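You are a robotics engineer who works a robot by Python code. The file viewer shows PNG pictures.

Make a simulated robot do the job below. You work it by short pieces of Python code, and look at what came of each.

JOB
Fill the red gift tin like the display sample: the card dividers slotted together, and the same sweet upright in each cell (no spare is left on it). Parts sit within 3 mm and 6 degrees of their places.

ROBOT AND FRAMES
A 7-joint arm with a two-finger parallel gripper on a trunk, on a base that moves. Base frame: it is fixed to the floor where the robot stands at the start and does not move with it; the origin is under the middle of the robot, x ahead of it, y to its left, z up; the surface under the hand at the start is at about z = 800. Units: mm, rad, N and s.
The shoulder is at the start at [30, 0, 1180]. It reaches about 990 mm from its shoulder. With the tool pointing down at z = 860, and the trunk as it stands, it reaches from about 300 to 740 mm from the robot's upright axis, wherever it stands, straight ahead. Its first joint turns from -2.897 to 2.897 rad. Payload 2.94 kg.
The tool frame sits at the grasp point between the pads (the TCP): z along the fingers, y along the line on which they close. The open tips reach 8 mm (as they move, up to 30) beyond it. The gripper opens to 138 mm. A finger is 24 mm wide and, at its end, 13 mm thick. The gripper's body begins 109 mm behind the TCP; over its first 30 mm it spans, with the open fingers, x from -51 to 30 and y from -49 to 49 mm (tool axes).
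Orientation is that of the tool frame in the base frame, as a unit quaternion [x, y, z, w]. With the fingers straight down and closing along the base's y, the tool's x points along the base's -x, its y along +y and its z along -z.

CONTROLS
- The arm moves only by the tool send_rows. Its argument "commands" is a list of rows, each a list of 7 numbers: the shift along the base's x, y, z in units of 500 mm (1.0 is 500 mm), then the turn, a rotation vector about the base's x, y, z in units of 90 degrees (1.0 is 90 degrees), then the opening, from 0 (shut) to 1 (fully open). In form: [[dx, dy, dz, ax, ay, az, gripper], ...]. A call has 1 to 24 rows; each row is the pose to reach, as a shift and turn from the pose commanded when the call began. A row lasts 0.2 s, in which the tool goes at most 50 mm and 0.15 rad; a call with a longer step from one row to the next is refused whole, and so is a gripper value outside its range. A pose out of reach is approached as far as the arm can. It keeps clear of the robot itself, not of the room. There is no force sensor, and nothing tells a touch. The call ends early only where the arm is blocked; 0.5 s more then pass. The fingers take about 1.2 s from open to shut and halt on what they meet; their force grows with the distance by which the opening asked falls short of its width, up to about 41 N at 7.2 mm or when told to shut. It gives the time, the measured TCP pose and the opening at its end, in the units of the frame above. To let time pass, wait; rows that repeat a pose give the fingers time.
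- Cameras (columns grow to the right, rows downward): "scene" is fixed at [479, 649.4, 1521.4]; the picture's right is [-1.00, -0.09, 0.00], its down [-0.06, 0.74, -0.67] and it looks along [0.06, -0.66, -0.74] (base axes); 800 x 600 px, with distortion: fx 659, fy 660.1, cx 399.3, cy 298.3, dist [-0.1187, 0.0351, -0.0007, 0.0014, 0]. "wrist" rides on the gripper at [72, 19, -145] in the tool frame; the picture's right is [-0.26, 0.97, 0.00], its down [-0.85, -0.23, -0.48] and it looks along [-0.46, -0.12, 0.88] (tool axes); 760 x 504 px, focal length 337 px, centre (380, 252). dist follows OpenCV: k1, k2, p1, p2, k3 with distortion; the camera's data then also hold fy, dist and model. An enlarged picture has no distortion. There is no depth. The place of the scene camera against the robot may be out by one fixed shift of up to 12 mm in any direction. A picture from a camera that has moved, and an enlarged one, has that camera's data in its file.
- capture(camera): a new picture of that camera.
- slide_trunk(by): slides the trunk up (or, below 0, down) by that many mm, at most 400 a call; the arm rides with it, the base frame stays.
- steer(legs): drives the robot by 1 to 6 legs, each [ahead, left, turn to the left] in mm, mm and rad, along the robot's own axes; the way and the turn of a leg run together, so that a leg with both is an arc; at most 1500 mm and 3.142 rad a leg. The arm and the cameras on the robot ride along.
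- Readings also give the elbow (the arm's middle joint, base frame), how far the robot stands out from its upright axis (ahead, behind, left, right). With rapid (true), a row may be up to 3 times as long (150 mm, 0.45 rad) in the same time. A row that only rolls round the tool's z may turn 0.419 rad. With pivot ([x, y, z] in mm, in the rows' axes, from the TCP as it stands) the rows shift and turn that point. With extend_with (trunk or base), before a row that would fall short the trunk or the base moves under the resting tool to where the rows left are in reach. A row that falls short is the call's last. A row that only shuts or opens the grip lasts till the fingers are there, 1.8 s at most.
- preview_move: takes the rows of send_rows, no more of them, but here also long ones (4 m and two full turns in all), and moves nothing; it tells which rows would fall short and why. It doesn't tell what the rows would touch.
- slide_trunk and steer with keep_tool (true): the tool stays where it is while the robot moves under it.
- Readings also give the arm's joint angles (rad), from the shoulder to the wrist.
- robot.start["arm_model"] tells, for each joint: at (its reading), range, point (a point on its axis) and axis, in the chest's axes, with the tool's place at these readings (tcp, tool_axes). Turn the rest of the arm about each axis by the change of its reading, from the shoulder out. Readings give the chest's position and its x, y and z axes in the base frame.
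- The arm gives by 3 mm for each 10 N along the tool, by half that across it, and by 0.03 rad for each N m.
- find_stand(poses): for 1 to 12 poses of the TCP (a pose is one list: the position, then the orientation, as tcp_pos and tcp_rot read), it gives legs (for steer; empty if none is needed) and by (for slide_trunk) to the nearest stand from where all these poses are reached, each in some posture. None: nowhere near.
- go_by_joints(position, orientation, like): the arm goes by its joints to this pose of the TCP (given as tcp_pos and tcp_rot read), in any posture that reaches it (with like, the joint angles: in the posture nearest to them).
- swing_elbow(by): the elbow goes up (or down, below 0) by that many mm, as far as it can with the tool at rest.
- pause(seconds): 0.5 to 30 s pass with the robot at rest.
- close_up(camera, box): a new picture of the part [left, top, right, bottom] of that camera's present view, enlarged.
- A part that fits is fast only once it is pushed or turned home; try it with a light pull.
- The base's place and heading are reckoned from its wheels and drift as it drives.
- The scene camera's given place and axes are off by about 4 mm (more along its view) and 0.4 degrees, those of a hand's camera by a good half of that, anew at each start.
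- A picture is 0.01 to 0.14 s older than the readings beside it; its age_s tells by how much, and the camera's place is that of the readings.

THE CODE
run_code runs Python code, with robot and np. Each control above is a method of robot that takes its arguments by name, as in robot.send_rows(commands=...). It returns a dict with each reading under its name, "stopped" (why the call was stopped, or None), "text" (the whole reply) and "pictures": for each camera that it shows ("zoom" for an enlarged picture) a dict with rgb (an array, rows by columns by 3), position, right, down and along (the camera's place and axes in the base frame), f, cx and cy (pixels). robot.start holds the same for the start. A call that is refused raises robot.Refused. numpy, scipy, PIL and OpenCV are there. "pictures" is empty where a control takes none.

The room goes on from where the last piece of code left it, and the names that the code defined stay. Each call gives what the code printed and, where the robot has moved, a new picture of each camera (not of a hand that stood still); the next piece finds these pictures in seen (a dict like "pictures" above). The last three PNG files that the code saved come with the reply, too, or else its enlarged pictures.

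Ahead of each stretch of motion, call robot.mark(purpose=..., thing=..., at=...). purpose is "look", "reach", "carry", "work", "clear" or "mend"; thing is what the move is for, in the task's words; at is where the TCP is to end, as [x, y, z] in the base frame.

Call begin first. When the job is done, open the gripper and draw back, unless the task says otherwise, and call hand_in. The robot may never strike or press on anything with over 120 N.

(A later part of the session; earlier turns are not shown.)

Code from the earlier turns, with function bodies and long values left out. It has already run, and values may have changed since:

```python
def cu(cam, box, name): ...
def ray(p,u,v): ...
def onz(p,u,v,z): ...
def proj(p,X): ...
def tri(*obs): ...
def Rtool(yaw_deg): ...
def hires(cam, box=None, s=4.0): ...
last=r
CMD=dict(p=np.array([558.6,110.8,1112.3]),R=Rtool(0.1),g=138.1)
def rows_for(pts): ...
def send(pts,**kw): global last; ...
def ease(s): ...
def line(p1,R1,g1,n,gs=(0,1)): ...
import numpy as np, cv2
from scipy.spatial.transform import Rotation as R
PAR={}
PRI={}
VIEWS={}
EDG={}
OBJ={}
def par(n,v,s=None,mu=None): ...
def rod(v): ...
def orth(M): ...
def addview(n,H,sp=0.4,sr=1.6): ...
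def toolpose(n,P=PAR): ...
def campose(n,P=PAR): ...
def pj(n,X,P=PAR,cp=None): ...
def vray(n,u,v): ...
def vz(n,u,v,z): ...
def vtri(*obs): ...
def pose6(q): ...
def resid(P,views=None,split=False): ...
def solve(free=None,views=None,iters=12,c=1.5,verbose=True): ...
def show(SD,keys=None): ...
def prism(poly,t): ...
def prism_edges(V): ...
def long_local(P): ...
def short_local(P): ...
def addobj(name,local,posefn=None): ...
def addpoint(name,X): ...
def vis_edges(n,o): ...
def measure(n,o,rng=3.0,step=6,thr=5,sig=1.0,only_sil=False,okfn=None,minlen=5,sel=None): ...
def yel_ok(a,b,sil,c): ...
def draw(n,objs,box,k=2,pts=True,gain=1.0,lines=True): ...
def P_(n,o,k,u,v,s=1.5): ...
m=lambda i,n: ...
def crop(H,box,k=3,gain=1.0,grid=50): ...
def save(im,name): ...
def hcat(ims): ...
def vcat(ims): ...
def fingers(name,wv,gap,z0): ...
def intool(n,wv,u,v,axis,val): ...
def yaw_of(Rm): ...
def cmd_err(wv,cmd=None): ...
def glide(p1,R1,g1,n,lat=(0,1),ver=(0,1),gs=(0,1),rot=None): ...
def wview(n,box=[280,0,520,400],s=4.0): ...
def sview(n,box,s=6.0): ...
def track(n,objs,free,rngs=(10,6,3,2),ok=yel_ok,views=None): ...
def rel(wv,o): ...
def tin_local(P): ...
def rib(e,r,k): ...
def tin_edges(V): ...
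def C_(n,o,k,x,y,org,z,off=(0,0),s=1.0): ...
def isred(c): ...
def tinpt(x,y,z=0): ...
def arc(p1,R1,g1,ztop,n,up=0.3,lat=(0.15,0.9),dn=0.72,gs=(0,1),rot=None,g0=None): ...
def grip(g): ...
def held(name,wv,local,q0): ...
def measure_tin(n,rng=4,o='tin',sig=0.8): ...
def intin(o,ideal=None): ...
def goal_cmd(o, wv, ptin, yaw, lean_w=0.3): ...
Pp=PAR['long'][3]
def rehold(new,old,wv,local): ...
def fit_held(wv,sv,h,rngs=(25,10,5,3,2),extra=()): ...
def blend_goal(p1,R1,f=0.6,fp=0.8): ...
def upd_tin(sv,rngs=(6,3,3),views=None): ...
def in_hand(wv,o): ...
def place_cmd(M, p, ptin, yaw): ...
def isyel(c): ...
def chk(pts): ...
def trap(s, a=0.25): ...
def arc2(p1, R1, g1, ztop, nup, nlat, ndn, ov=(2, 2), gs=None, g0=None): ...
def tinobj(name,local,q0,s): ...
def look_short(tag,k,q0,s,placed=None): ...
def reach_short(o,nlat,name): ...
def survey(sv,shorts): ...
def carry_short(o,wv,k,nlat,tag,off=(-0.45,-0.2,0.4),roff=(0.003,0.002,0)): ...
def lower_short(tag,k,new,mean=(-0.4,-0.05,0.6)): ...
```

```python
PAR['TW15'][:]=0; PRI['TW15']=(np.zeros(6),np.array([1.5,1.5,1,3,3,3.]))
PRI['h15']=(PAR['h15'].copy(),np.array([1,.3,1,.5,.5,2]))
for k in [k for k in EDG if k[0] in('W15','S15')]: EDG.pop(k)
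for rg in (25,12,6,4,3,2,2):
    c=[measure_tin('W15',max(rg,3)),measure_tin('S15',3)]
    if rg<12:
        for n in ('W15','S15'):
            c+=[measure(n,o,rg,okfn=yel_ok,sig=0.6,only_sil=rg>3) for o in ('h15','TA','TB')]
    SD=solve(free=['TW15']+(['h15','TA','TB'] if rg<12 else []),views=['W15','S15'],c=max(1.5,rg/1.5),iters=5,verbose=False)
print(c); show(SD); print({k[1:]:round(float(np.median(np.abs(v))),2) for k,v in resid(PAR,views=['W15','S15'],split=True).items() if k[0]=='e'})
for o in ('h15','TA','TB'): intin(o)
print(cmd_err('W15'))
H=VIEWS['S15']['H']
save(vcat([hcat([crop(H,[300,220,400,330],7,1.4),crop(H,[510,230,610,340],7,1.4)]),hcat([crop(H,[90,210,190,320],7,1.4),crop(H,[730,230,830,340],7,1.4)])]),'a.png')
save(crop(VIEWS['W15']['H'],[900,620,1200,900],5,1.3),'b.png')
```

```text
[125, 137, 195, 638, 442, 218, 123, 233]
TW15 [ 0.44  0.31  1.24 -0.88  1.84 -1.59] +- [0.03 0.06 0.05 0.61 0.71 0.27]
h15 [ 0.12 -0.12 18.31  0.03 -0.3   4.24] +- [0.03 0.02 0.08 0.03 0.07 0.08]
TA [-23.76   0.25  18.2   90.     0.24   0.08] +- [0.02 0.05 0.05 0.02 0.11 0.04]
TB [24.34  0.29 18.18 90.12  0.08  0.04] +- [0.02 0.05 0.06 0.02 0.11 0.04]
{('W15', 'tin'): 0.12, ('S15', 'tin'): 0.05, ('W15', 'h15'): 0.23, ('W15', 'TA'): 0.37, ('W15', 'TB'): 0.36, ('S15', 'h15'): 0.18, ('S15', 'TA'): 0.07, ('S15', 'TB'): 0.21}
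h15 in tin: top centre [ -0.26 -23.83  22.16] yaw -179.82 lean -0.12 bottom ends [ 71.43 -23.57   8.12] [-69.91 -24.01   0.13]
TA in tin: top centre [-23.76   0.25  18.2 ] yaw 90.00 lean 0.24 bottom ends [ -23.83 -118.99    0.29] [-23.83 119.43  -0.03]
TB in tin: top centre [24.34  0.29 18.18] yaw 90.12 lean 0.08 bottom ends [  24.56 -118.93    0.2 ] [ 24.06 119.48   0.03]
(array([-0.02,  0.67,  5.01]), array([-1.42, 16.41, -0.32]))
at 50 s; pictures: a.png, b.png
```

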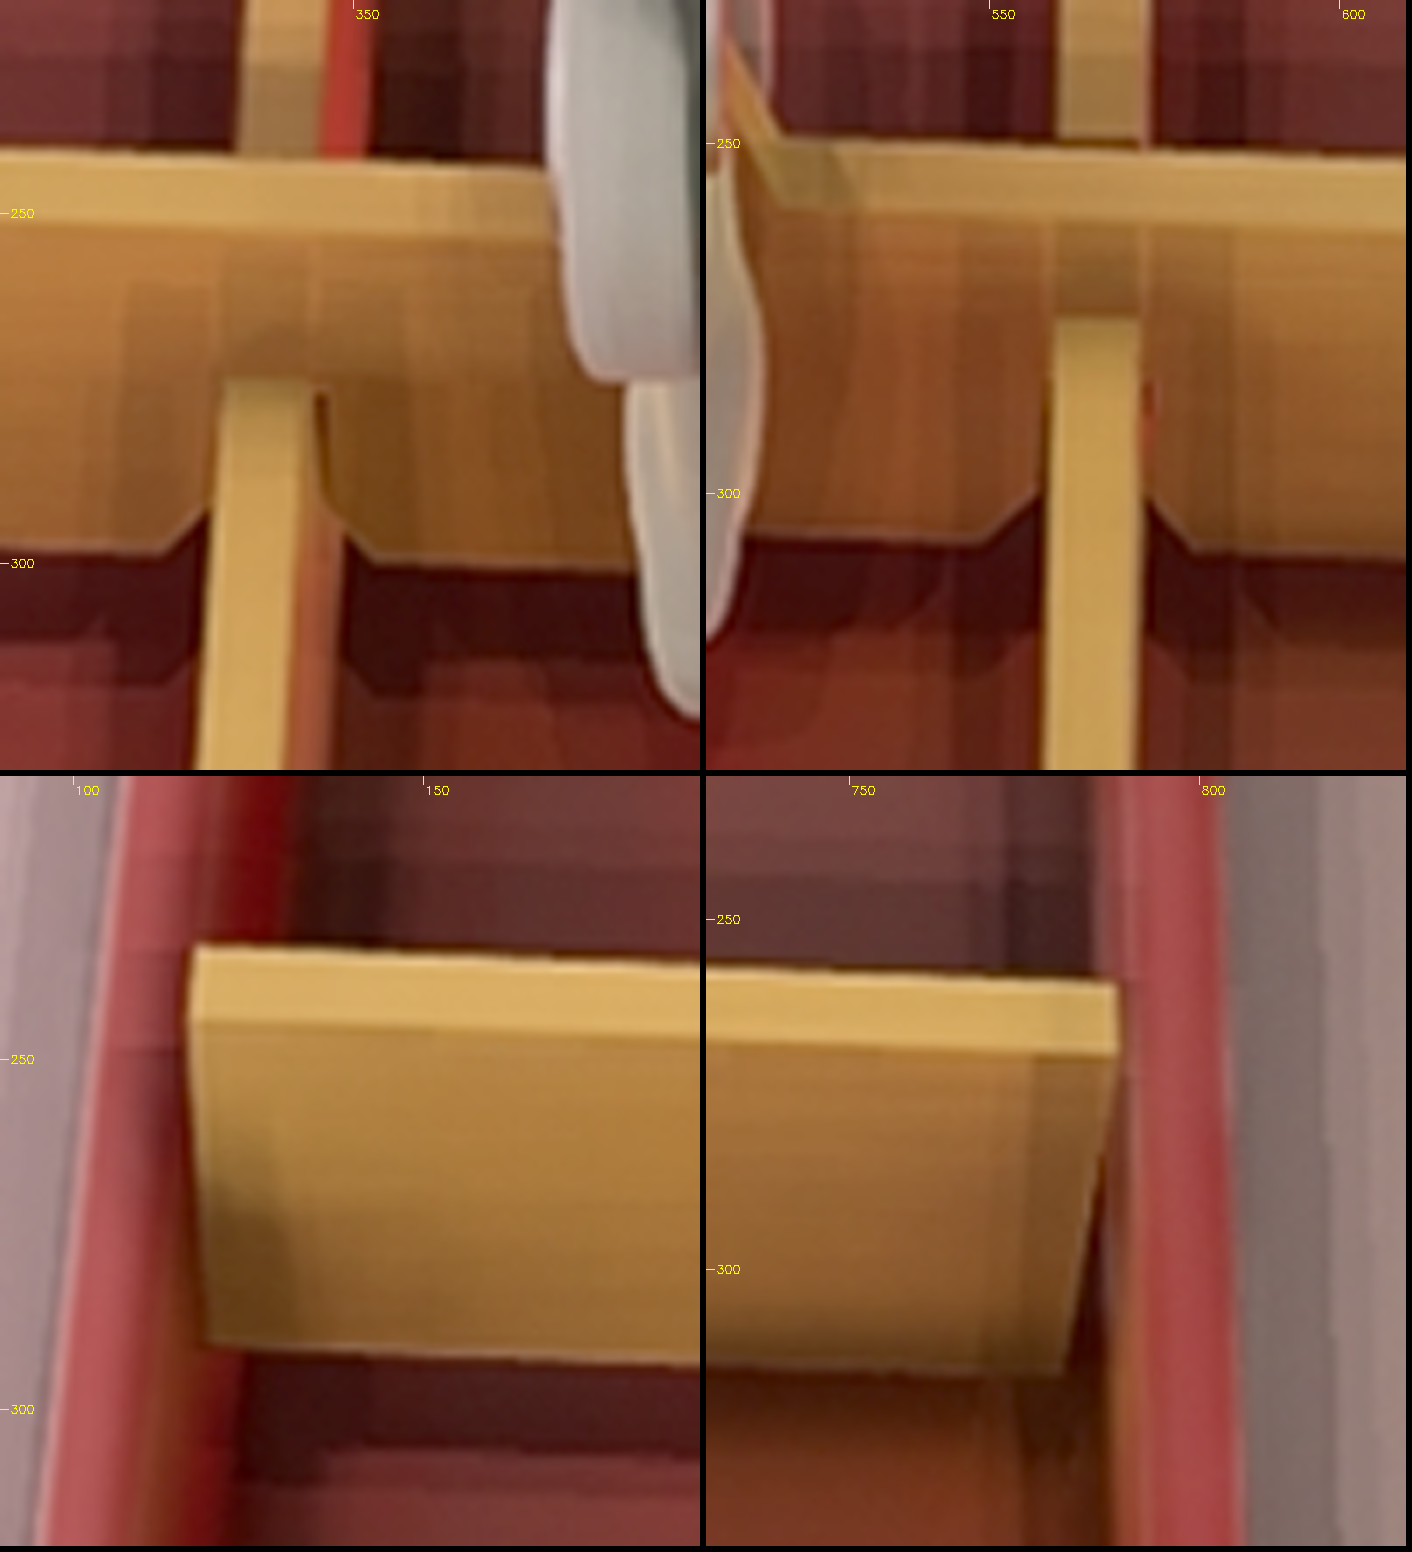

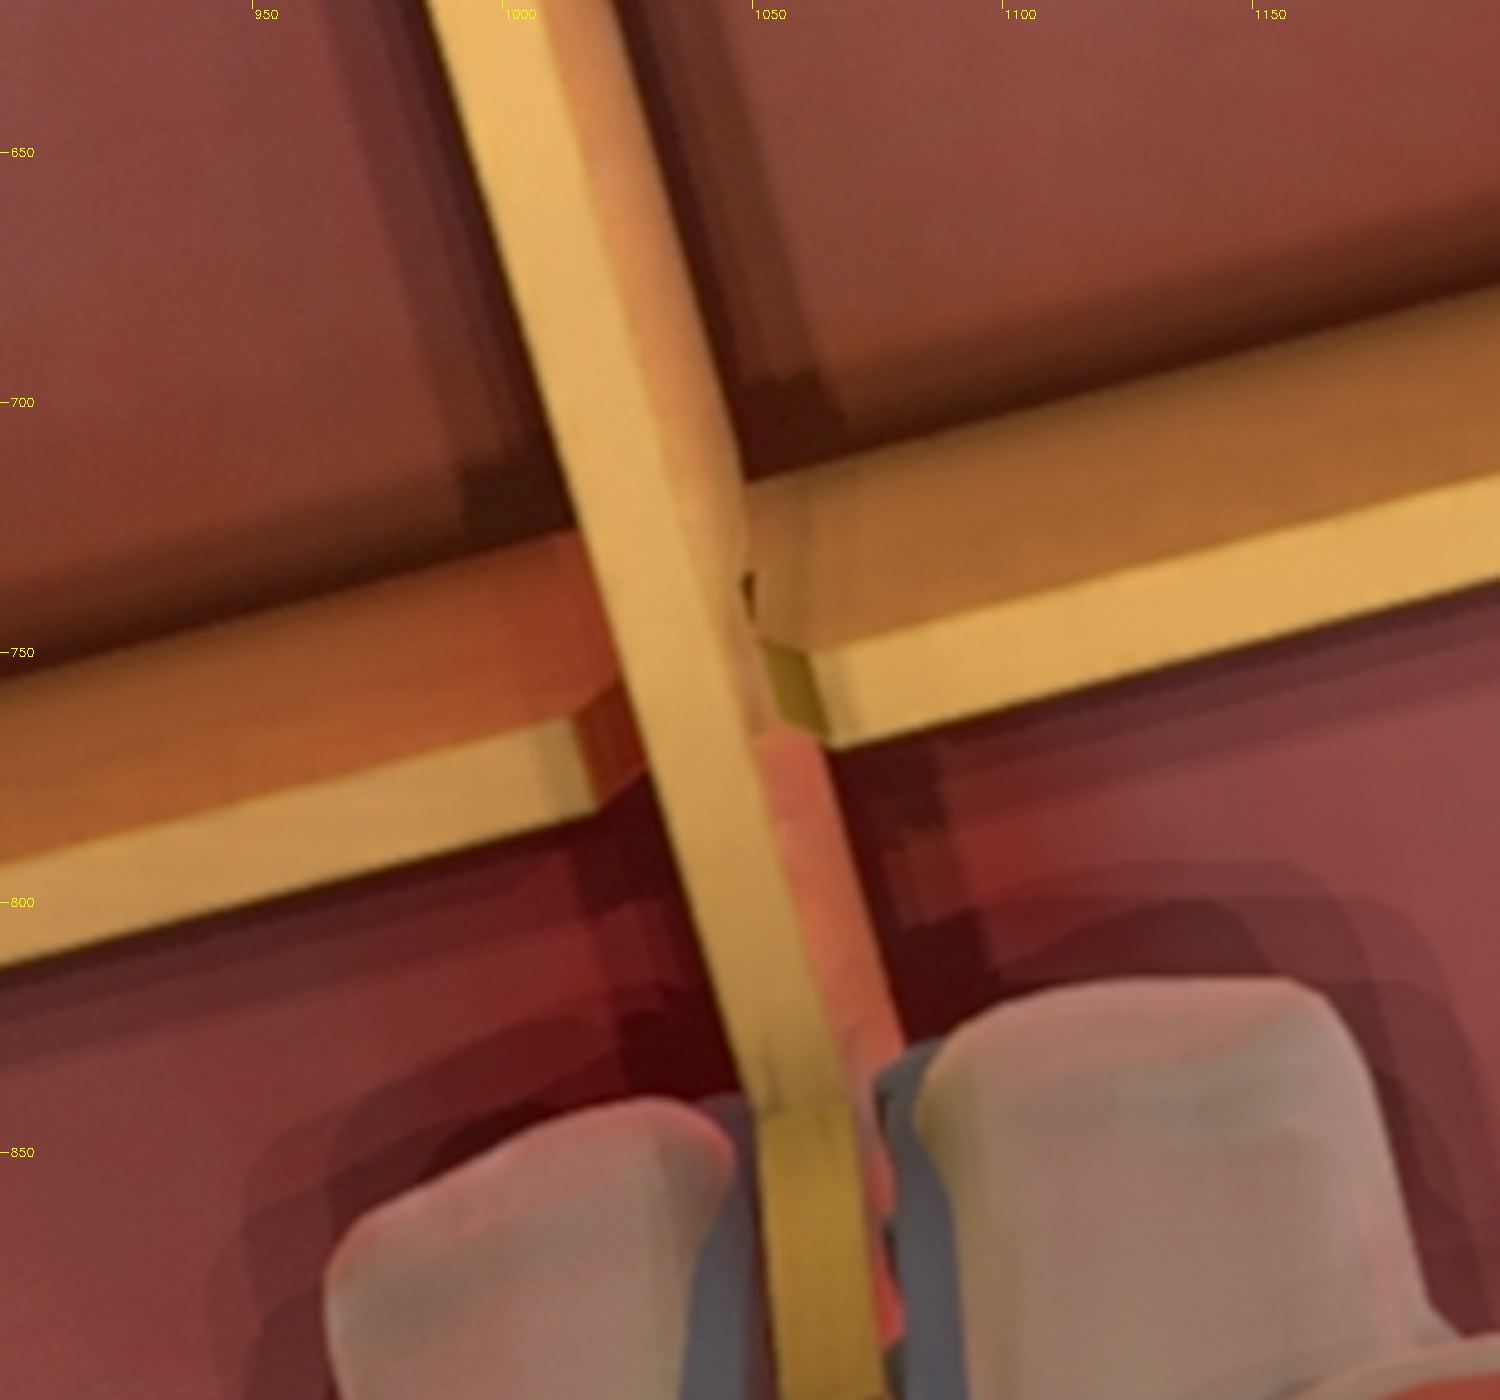

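```python
def abs_cmd(o,wv,ptin,yaw,mean=(-0.4,0.1,0.6),rmean=(0.003,0.0,0.0)):
    Rm,t=pose6(PAR['tin']); Ro,po=OBJ[o]['pose'](PAR); Rt,pt=toolpose(wv)
    Rg=Rm@rod([0,0,np.radians(yaw)]); rv=R.from_matrix(Rg@Ro.T).as_rotvec(); u=Rg[:,0]; rv=rv-u*(rv@u); dR=R.from_rotvec(rv)
    pt2=Rm@np.array(ptin)+t+dR.apply(pt-po)
    return pt2-np.array(mean), R.from_rotvec(-np.array(rmean))*dR*R.from_matrix(Rt)
p1,R1=abs_cmd('h15','W15',[0.1,0.27-0.5*Pp,17.9],180.1,mean=(-0.2,0.3,0.8),rmean=(0.001,0,0))
print(p1-CMD['p'],(R1*CMD['R'].inv()).as_rotvec()*1000)
robot.mark(purpose='mend',thing='short card divider',at=[float(a) for a in p1])
send(glide(p1,R1,0,5))
look_short('16',-0.5,PAR['h15'].copy(),np.array([.5,.1,.5,.1,.3,1]))
```

```text
[ 1.57  0.38 -0.1 ] [-7.5  72.59 -1.76]
t 50.7 n 5 stopped None tcp [558.7, 192.3, 839.3] err [ 0.1  -0.76  0.75] rot err mrad [ 1.84 -7.68  2.73] gap 2.3
tin [554.73 216.88   5.06] moved [-0.01 -0.02 -0.  ] 134 0.04698984430699729
[127, 134, 185, 178, 641, 447]
TW16 [0.44 0.61 0.66 0.2  1.08 0.26] +- [0.02 0.02 0.03 0.32 0.49 0.14]
h16 [ 0.1  -0.13 18.27  0.04 -0.28  3.5 ] +- [0.03 0.02 0.06 0.02 0.08 0.07]
{('S16', 'tin'): 0.05, ('W16', 'tin'): 0.11, ('W16', 'h16'): 0.26, ('S16', 'h16'): 0.23, ('W16', 'TA'): 0.36, ('W16', 'TB'): 0.41}
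h16 in tin: top centre [  0.44 -24.02  18.67] yaw -179.79 lean -0.20 bottom ends [ 71.1  -23.7    0.12] [-70.47 -24.22   1.1 ]
cmd err (array([0.  , 0.2 , 1.54]), array([ 3.33, -5.81,  1.86]))
at 51 s; pictures: scene, wrist, a.png, b.png
```

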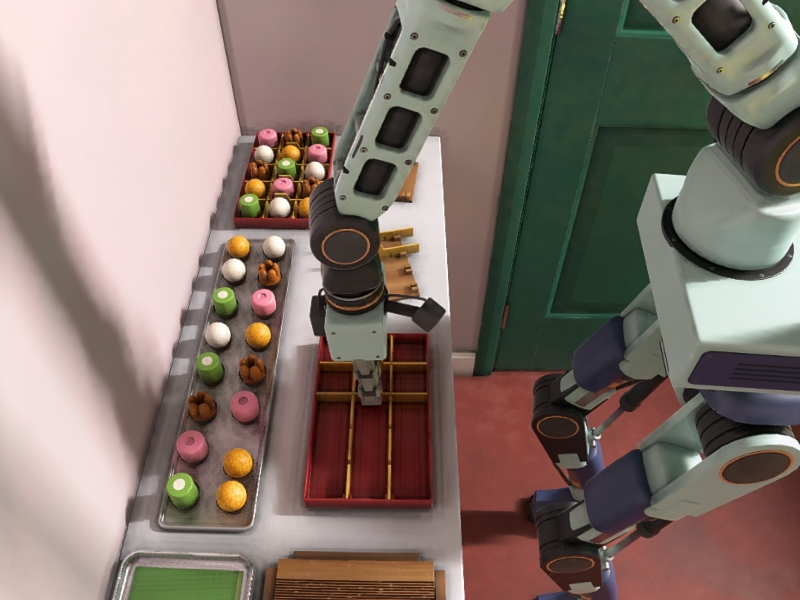

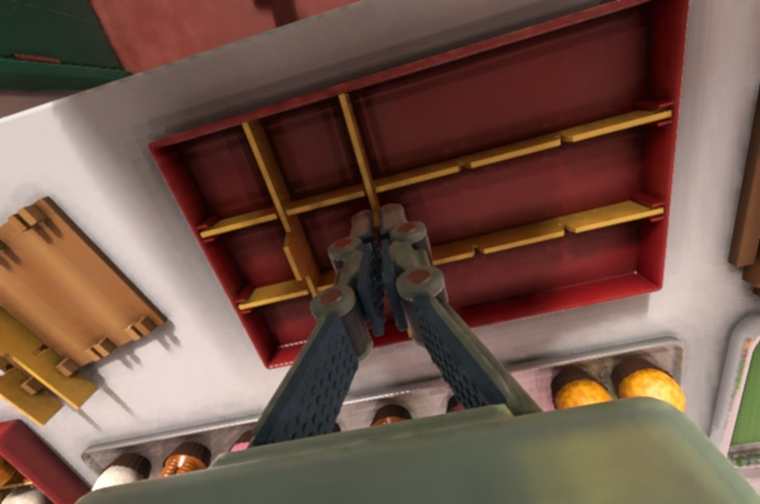

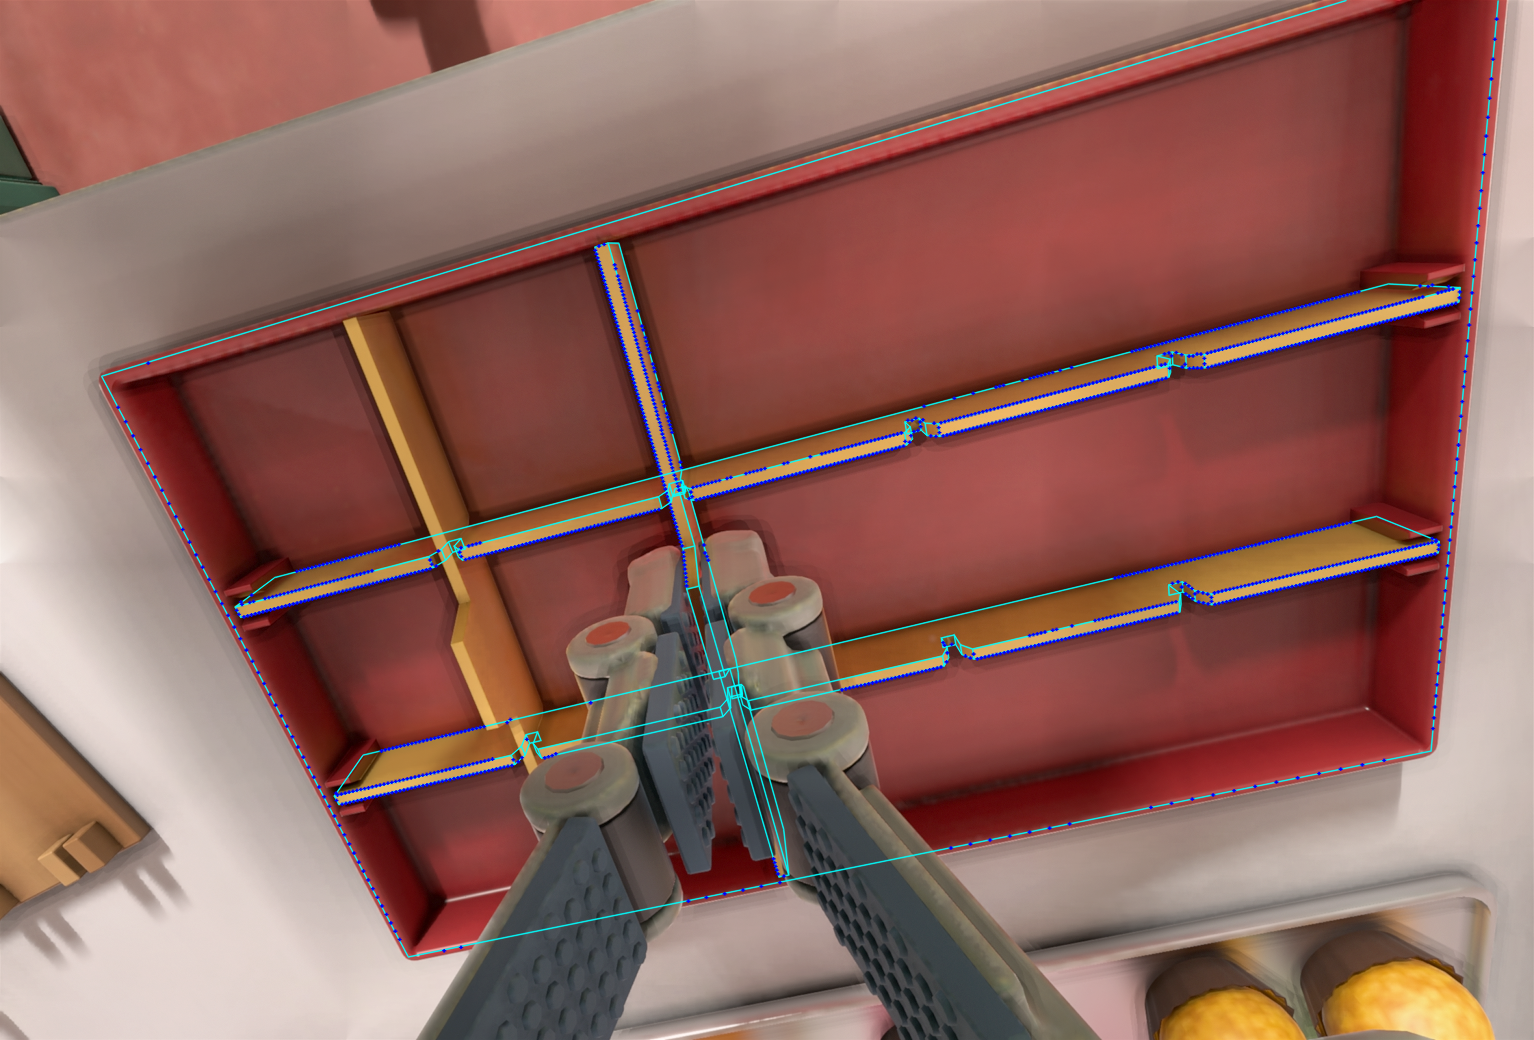

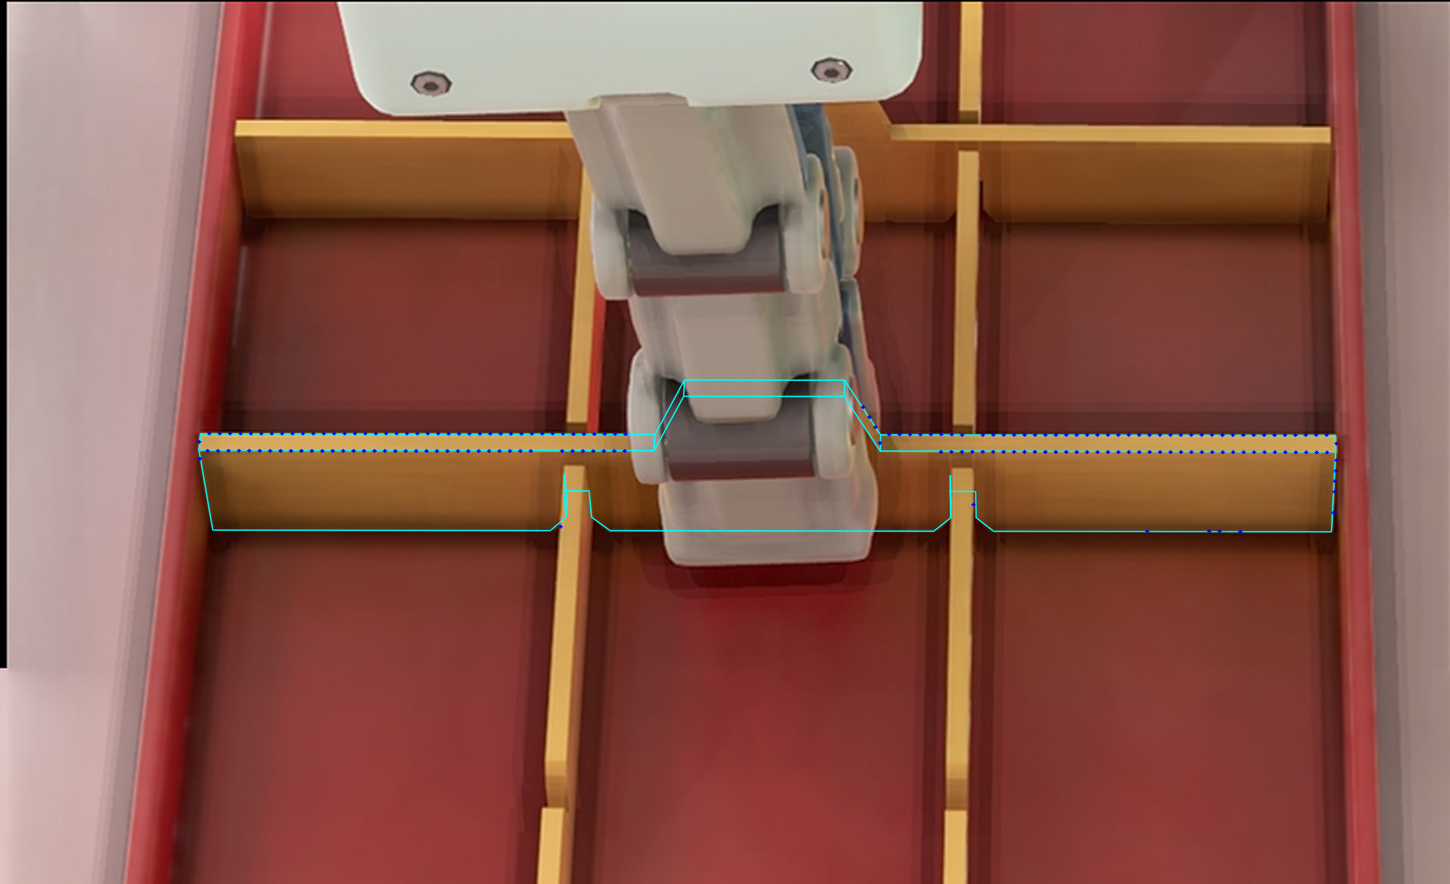

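```python
reach_short('D1',9,'W17'); survey('S17',[('E0',-1.5),('E1',-0.5)])
```

```text
t 51.2 n 1 stopped None tcp [557.0, 192.4, 838.7] err [-1.6  -0.66  0.15] rot err mrad [ 3.49 -1.61  0.64] gap 14.0
max step 38.4 mm 0.037 rad 15
t 54.6 n 15 stopped None tcp [583.8, -65.6, 842.6] err [-1.18 -1.07  0.85] rot err mrad [-0.66  3.95  2.53] gap 14.0
iters 2 n 520 med 0.35355124052575426
[217, 303]
TW17 [ 0.48  0.44  0.44 -1.8  -1.47  1.07] +- [0.04 0.02 0.07 0.69 1.11 0.31]
(array([ 0.26, -0.5 ,  0.61]), array([-2.39,  2.16,  1.86]))
D1 in tool: pos [ 0.35  0.9  19.41] yaw deg 0.11 pitch 0.12 lean 0.02
tin [554.75 216.75   5.07] moved [ 0.02 -0.13  0.01] 197 0.057234313043151436
iters 2 n 1121 med 0.16177435455064212
[146, 331, 217, 230]
TA in tin: top centre [-23.82   0.29  18.13] yaw 89.98 lean -0.22 bottom ends [ -23.79 -118.94    0.18] [-23.72 119.48  -0.06]
TB in tin: top centre [24.35  0.32 18.12] yaw 90.11 lean -0.01 bottom ends [  24.58 -118.9     0.12] [ 24.13 119.52  -0.  ]
E0 in tin: top centre [  0.08 -71.85  18.57] yaw 0.10 lean -0.01 bottom ends [-70.71 -71.98   0.52] [ 70.86 -71.73   0.49]
E1 in tin: top centre [  0.24 -23.61  18.66] yaw 0.17 lean 0.10 bottom ends [-70.56 -23.8    0.67] [ 71.01 -23.37   0.52]
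at 55 s; pictures: scene, wrist, a.png, b.png
```

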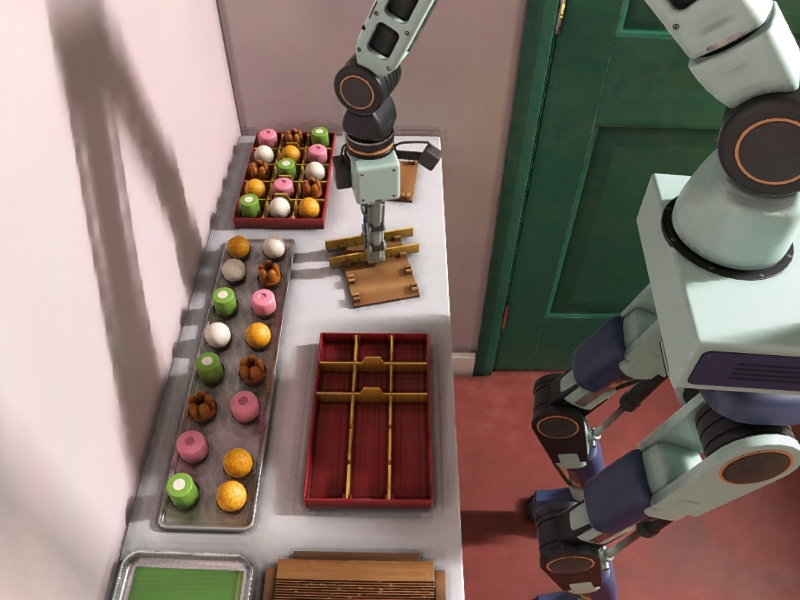

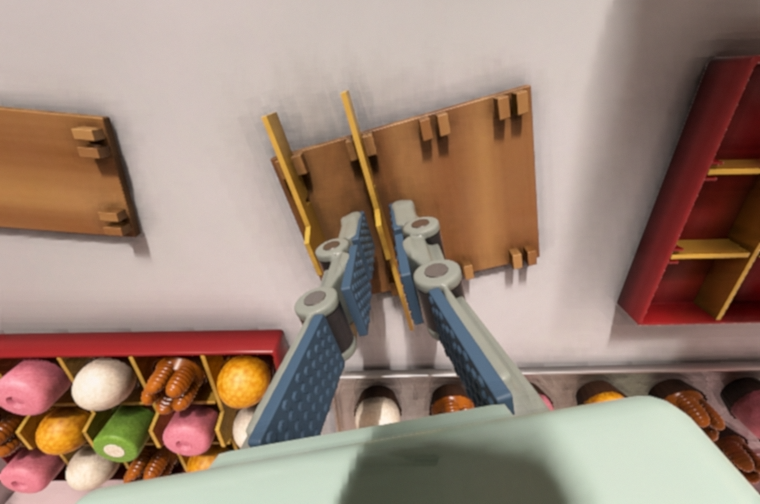

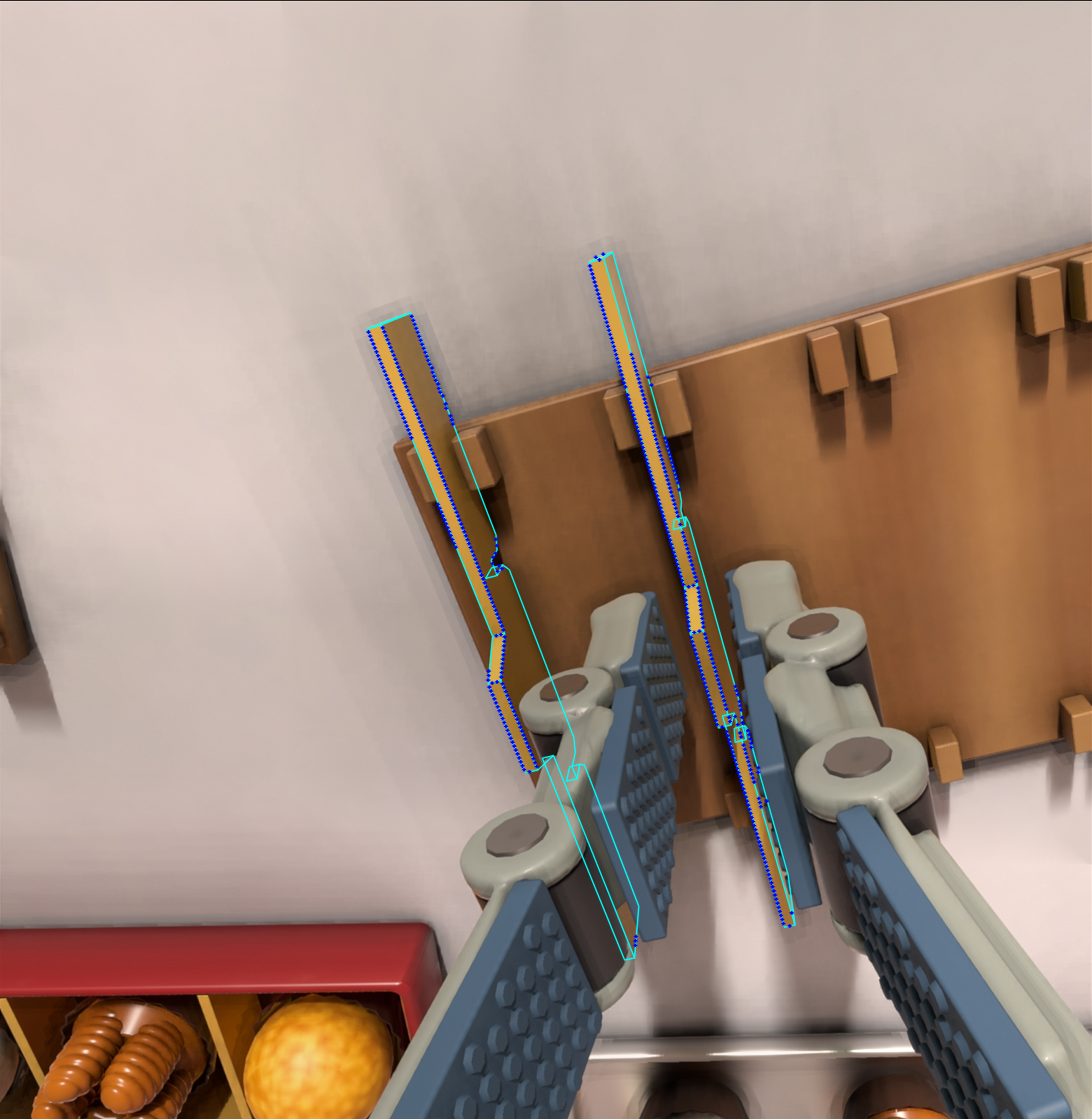

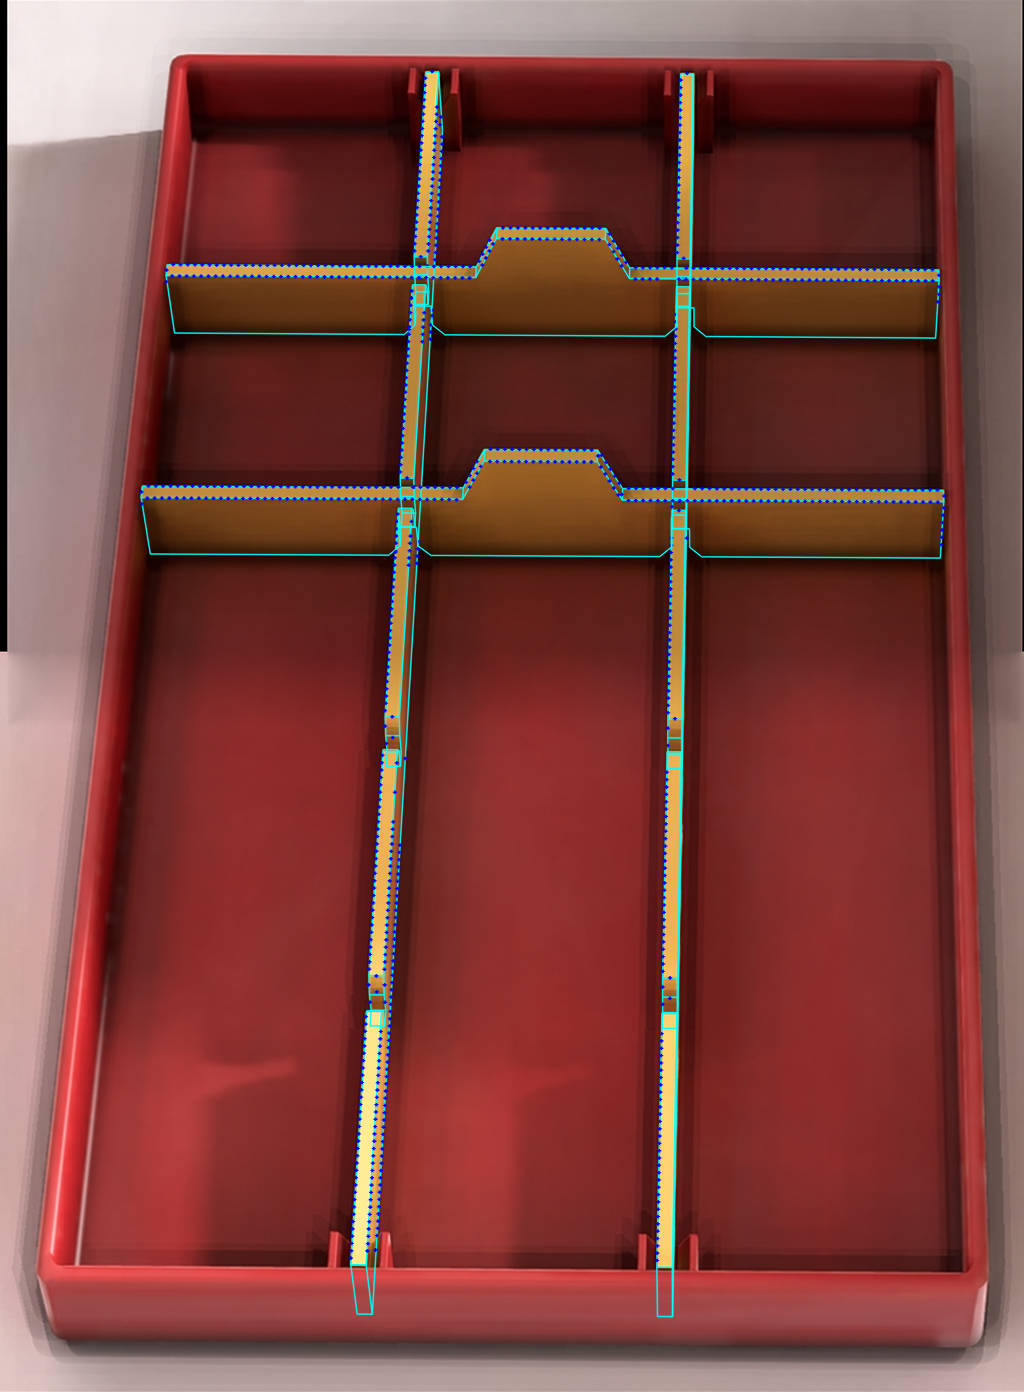

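```python
carry_short('D1','W17',0.5,10,'18',off=(-0.15,0.2,0.8),roff=(0.003,0.0,0))
```

```text
t 55.2 n 2 stopped None tcp [584.4, -62.7, 842.4] err [-0.24  0.83  0.65] rot err mrad [-0.66  3.95  2.53] gap 2.4
max step 40.8 mm 0.032 rad 16
t 58.9 n 16 stopped None tcp [553.4, 241.1, 861.7] err [ 0.   -0.08  0.79] rot err mrad [ 5.11 -0.07  5.49] gap 2.4
tin [554.72 216.89   5.06] moved [-0.03  0.13 -0.02] 113 0.05496849159630513
[120, 113, 256, 283, 495, 346]
TW18 [-0.46 -0.22  0.13 -1.31 -0.79 -0.71] +- [0.03 0.03 0.03 0.39 0.56 0.17]
h18 [-0.03 -0.07 19.14  0.07 -0.31  0.11] +- [0.03 0.02 0.08 0.03 0.07 0.06]
{('S18', 'tin'): 0.05, ('W18', 'tin'): 0.19, ('W18', 'h18'): 0.27, ('S18', 'h18'): 0.15, ('W18', 'TA'): 0.39, ('W18', 'TB'): 0.38}
h18 in tin: top centre [ 1.02 24.36 39.58] yaw -179.82 lean -0.36 bottom ends [71.8  24.69 21.53] [-69.77  24.25  21.51]
cmd err (array([0.18, 0.11, 1.02]), array([ 3.87, -0.36,  1.6 ]))
at 59 s; pictures: scene, wrist, a.png, b.png
```

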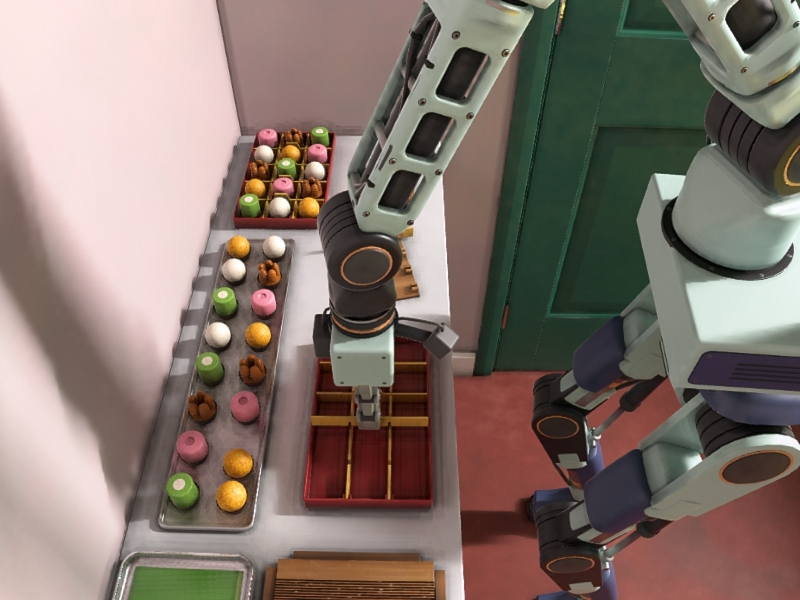

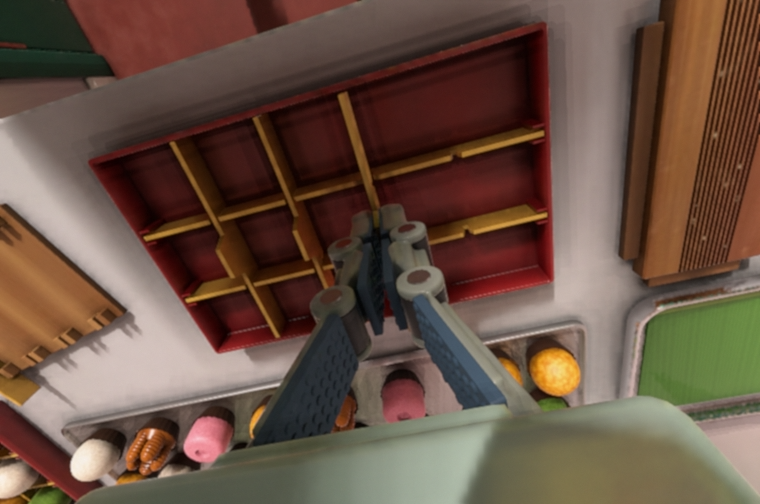

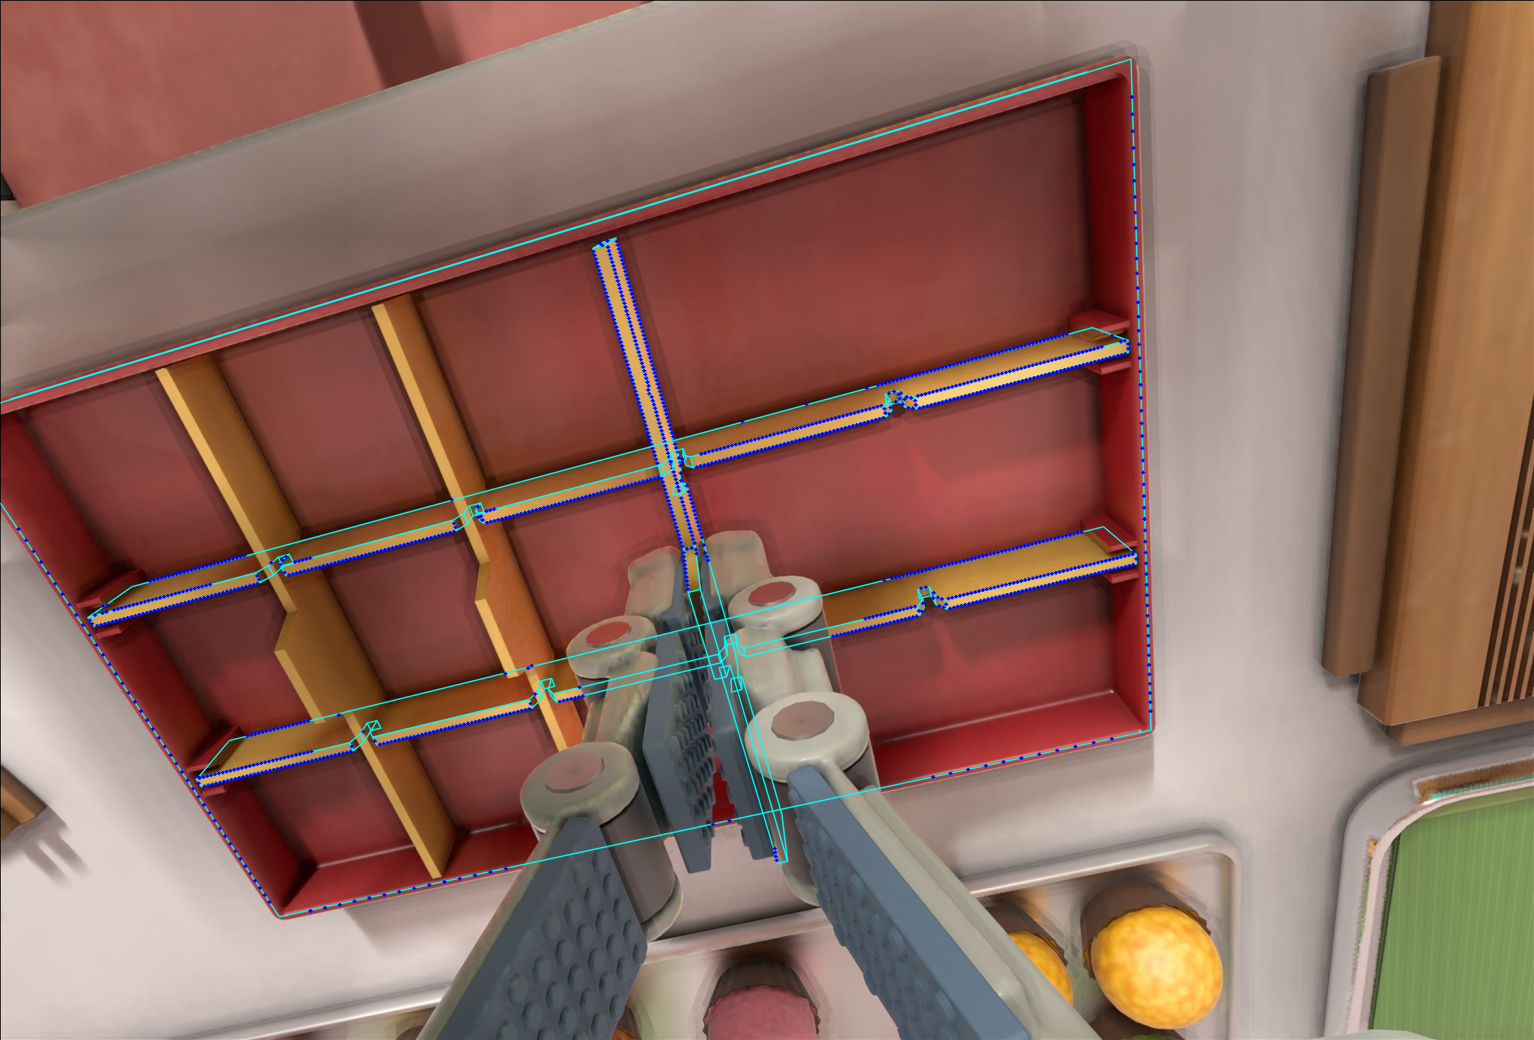

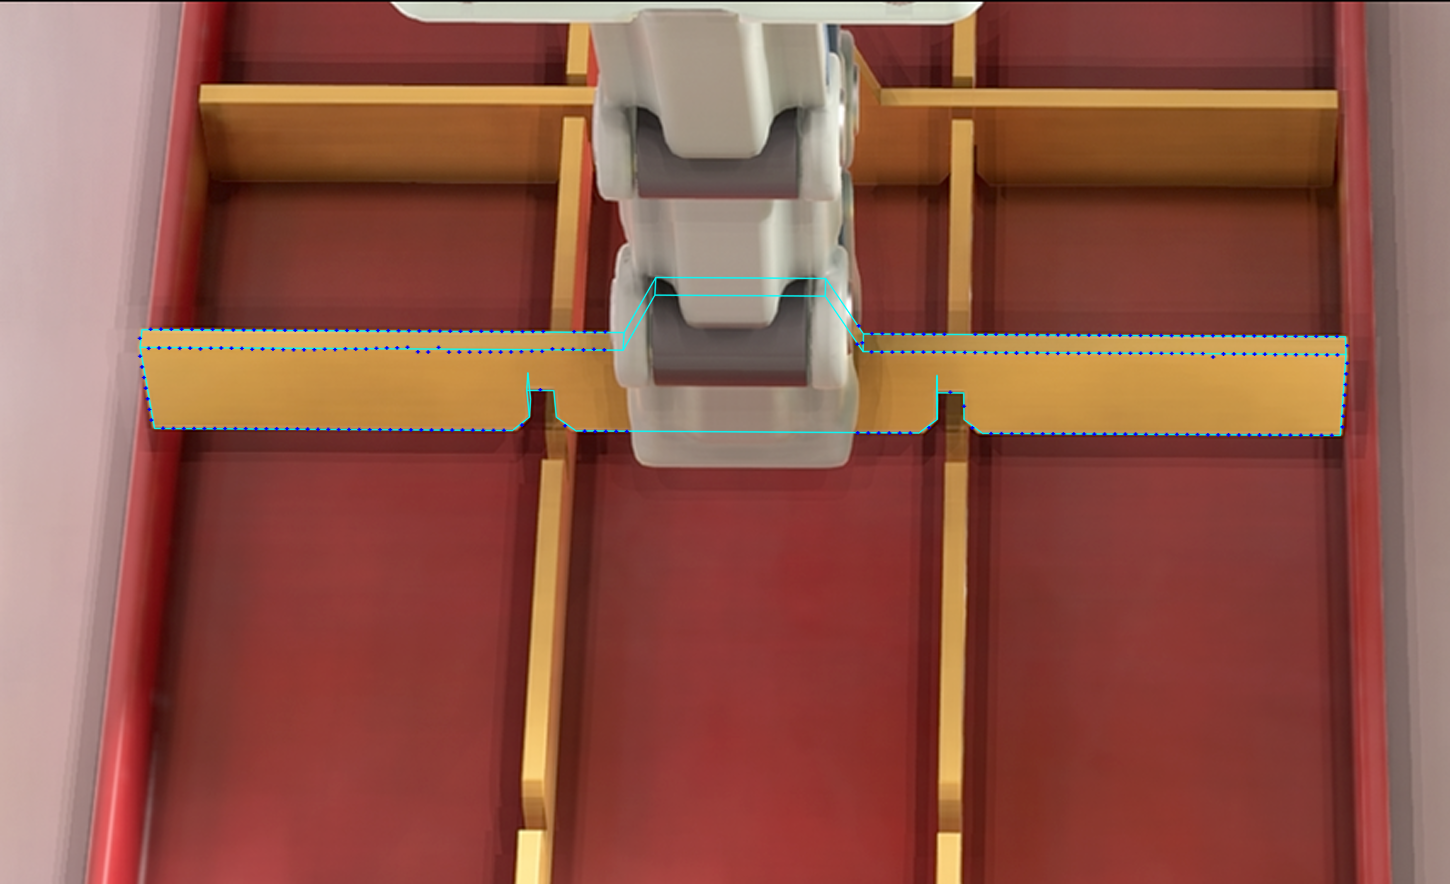

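```python
def dip_short(tag,k,new):
    ys=(PAR['TA'][1]+PAR['TB'][1])/2+k*Pp
    p1,R1=blend_goal(*goal_cmd('h'+tag,'W'+tag,[0.0,ys,18.06+17.0],180+0.1,lean_w=0.0),f=0.55,fp=1.0)
    send(glide(p1,R1,0,3,lat=(0,0.3),ver=(0.1,1)))
    look_short(new,k,PAR['h'+tag].copy(),np.array([.15,.1,.2,.05,.3,.3]))
dip_short('18',0.5,'19')
```

```text
shift [-1.01 -0.02 -4.52] turn mrad [-0.01  0.13 -1.38]
t 59.8 n 3 stopped None tcp [550.9, 241.0, 857.2] err [-1.48 -0.16  0.82] rot err mrad [ 5.11 -0.14  6.25] gap 2.4
tin [554.72 216.88   5.06] moved [ 0. -0.  0.] 116 0.05116284590303301
[118, 116, 255, 273, 510, 348]
TW19 [ 0.19  0.32  0.64  0.06 -0.16 -1.11] +- [0.02 0.03 0.03 0.37 0.56 0.17]
h19 [ 0.02 -0.05 18.68  0.06 -0.3   0.16] +- [0.03 0.02 0.07 0.03 0.07 0.07]
{('S19', 'tin'): 0.05, ('W19', 'tin'): 0.17, ('W19', 'h19'): 0.22, ('S19', 'h19'): 0.22, ('W19', 'TA'): 0.41, ('W19', 'TB'): 0.38}
h19 in tin: top centre [-0.03 24.49 35.66] yaw -179.81 lean -0.38 bottom ends [70.77 24.85 17.64] [-70.81  24.37  17.56]
cmd err (array([0.2 , 0.14, 1.16]), array([4.44, 0.16, 2.75]))
at 60 s; pictures: scene, wrist, a.png, b.png
```

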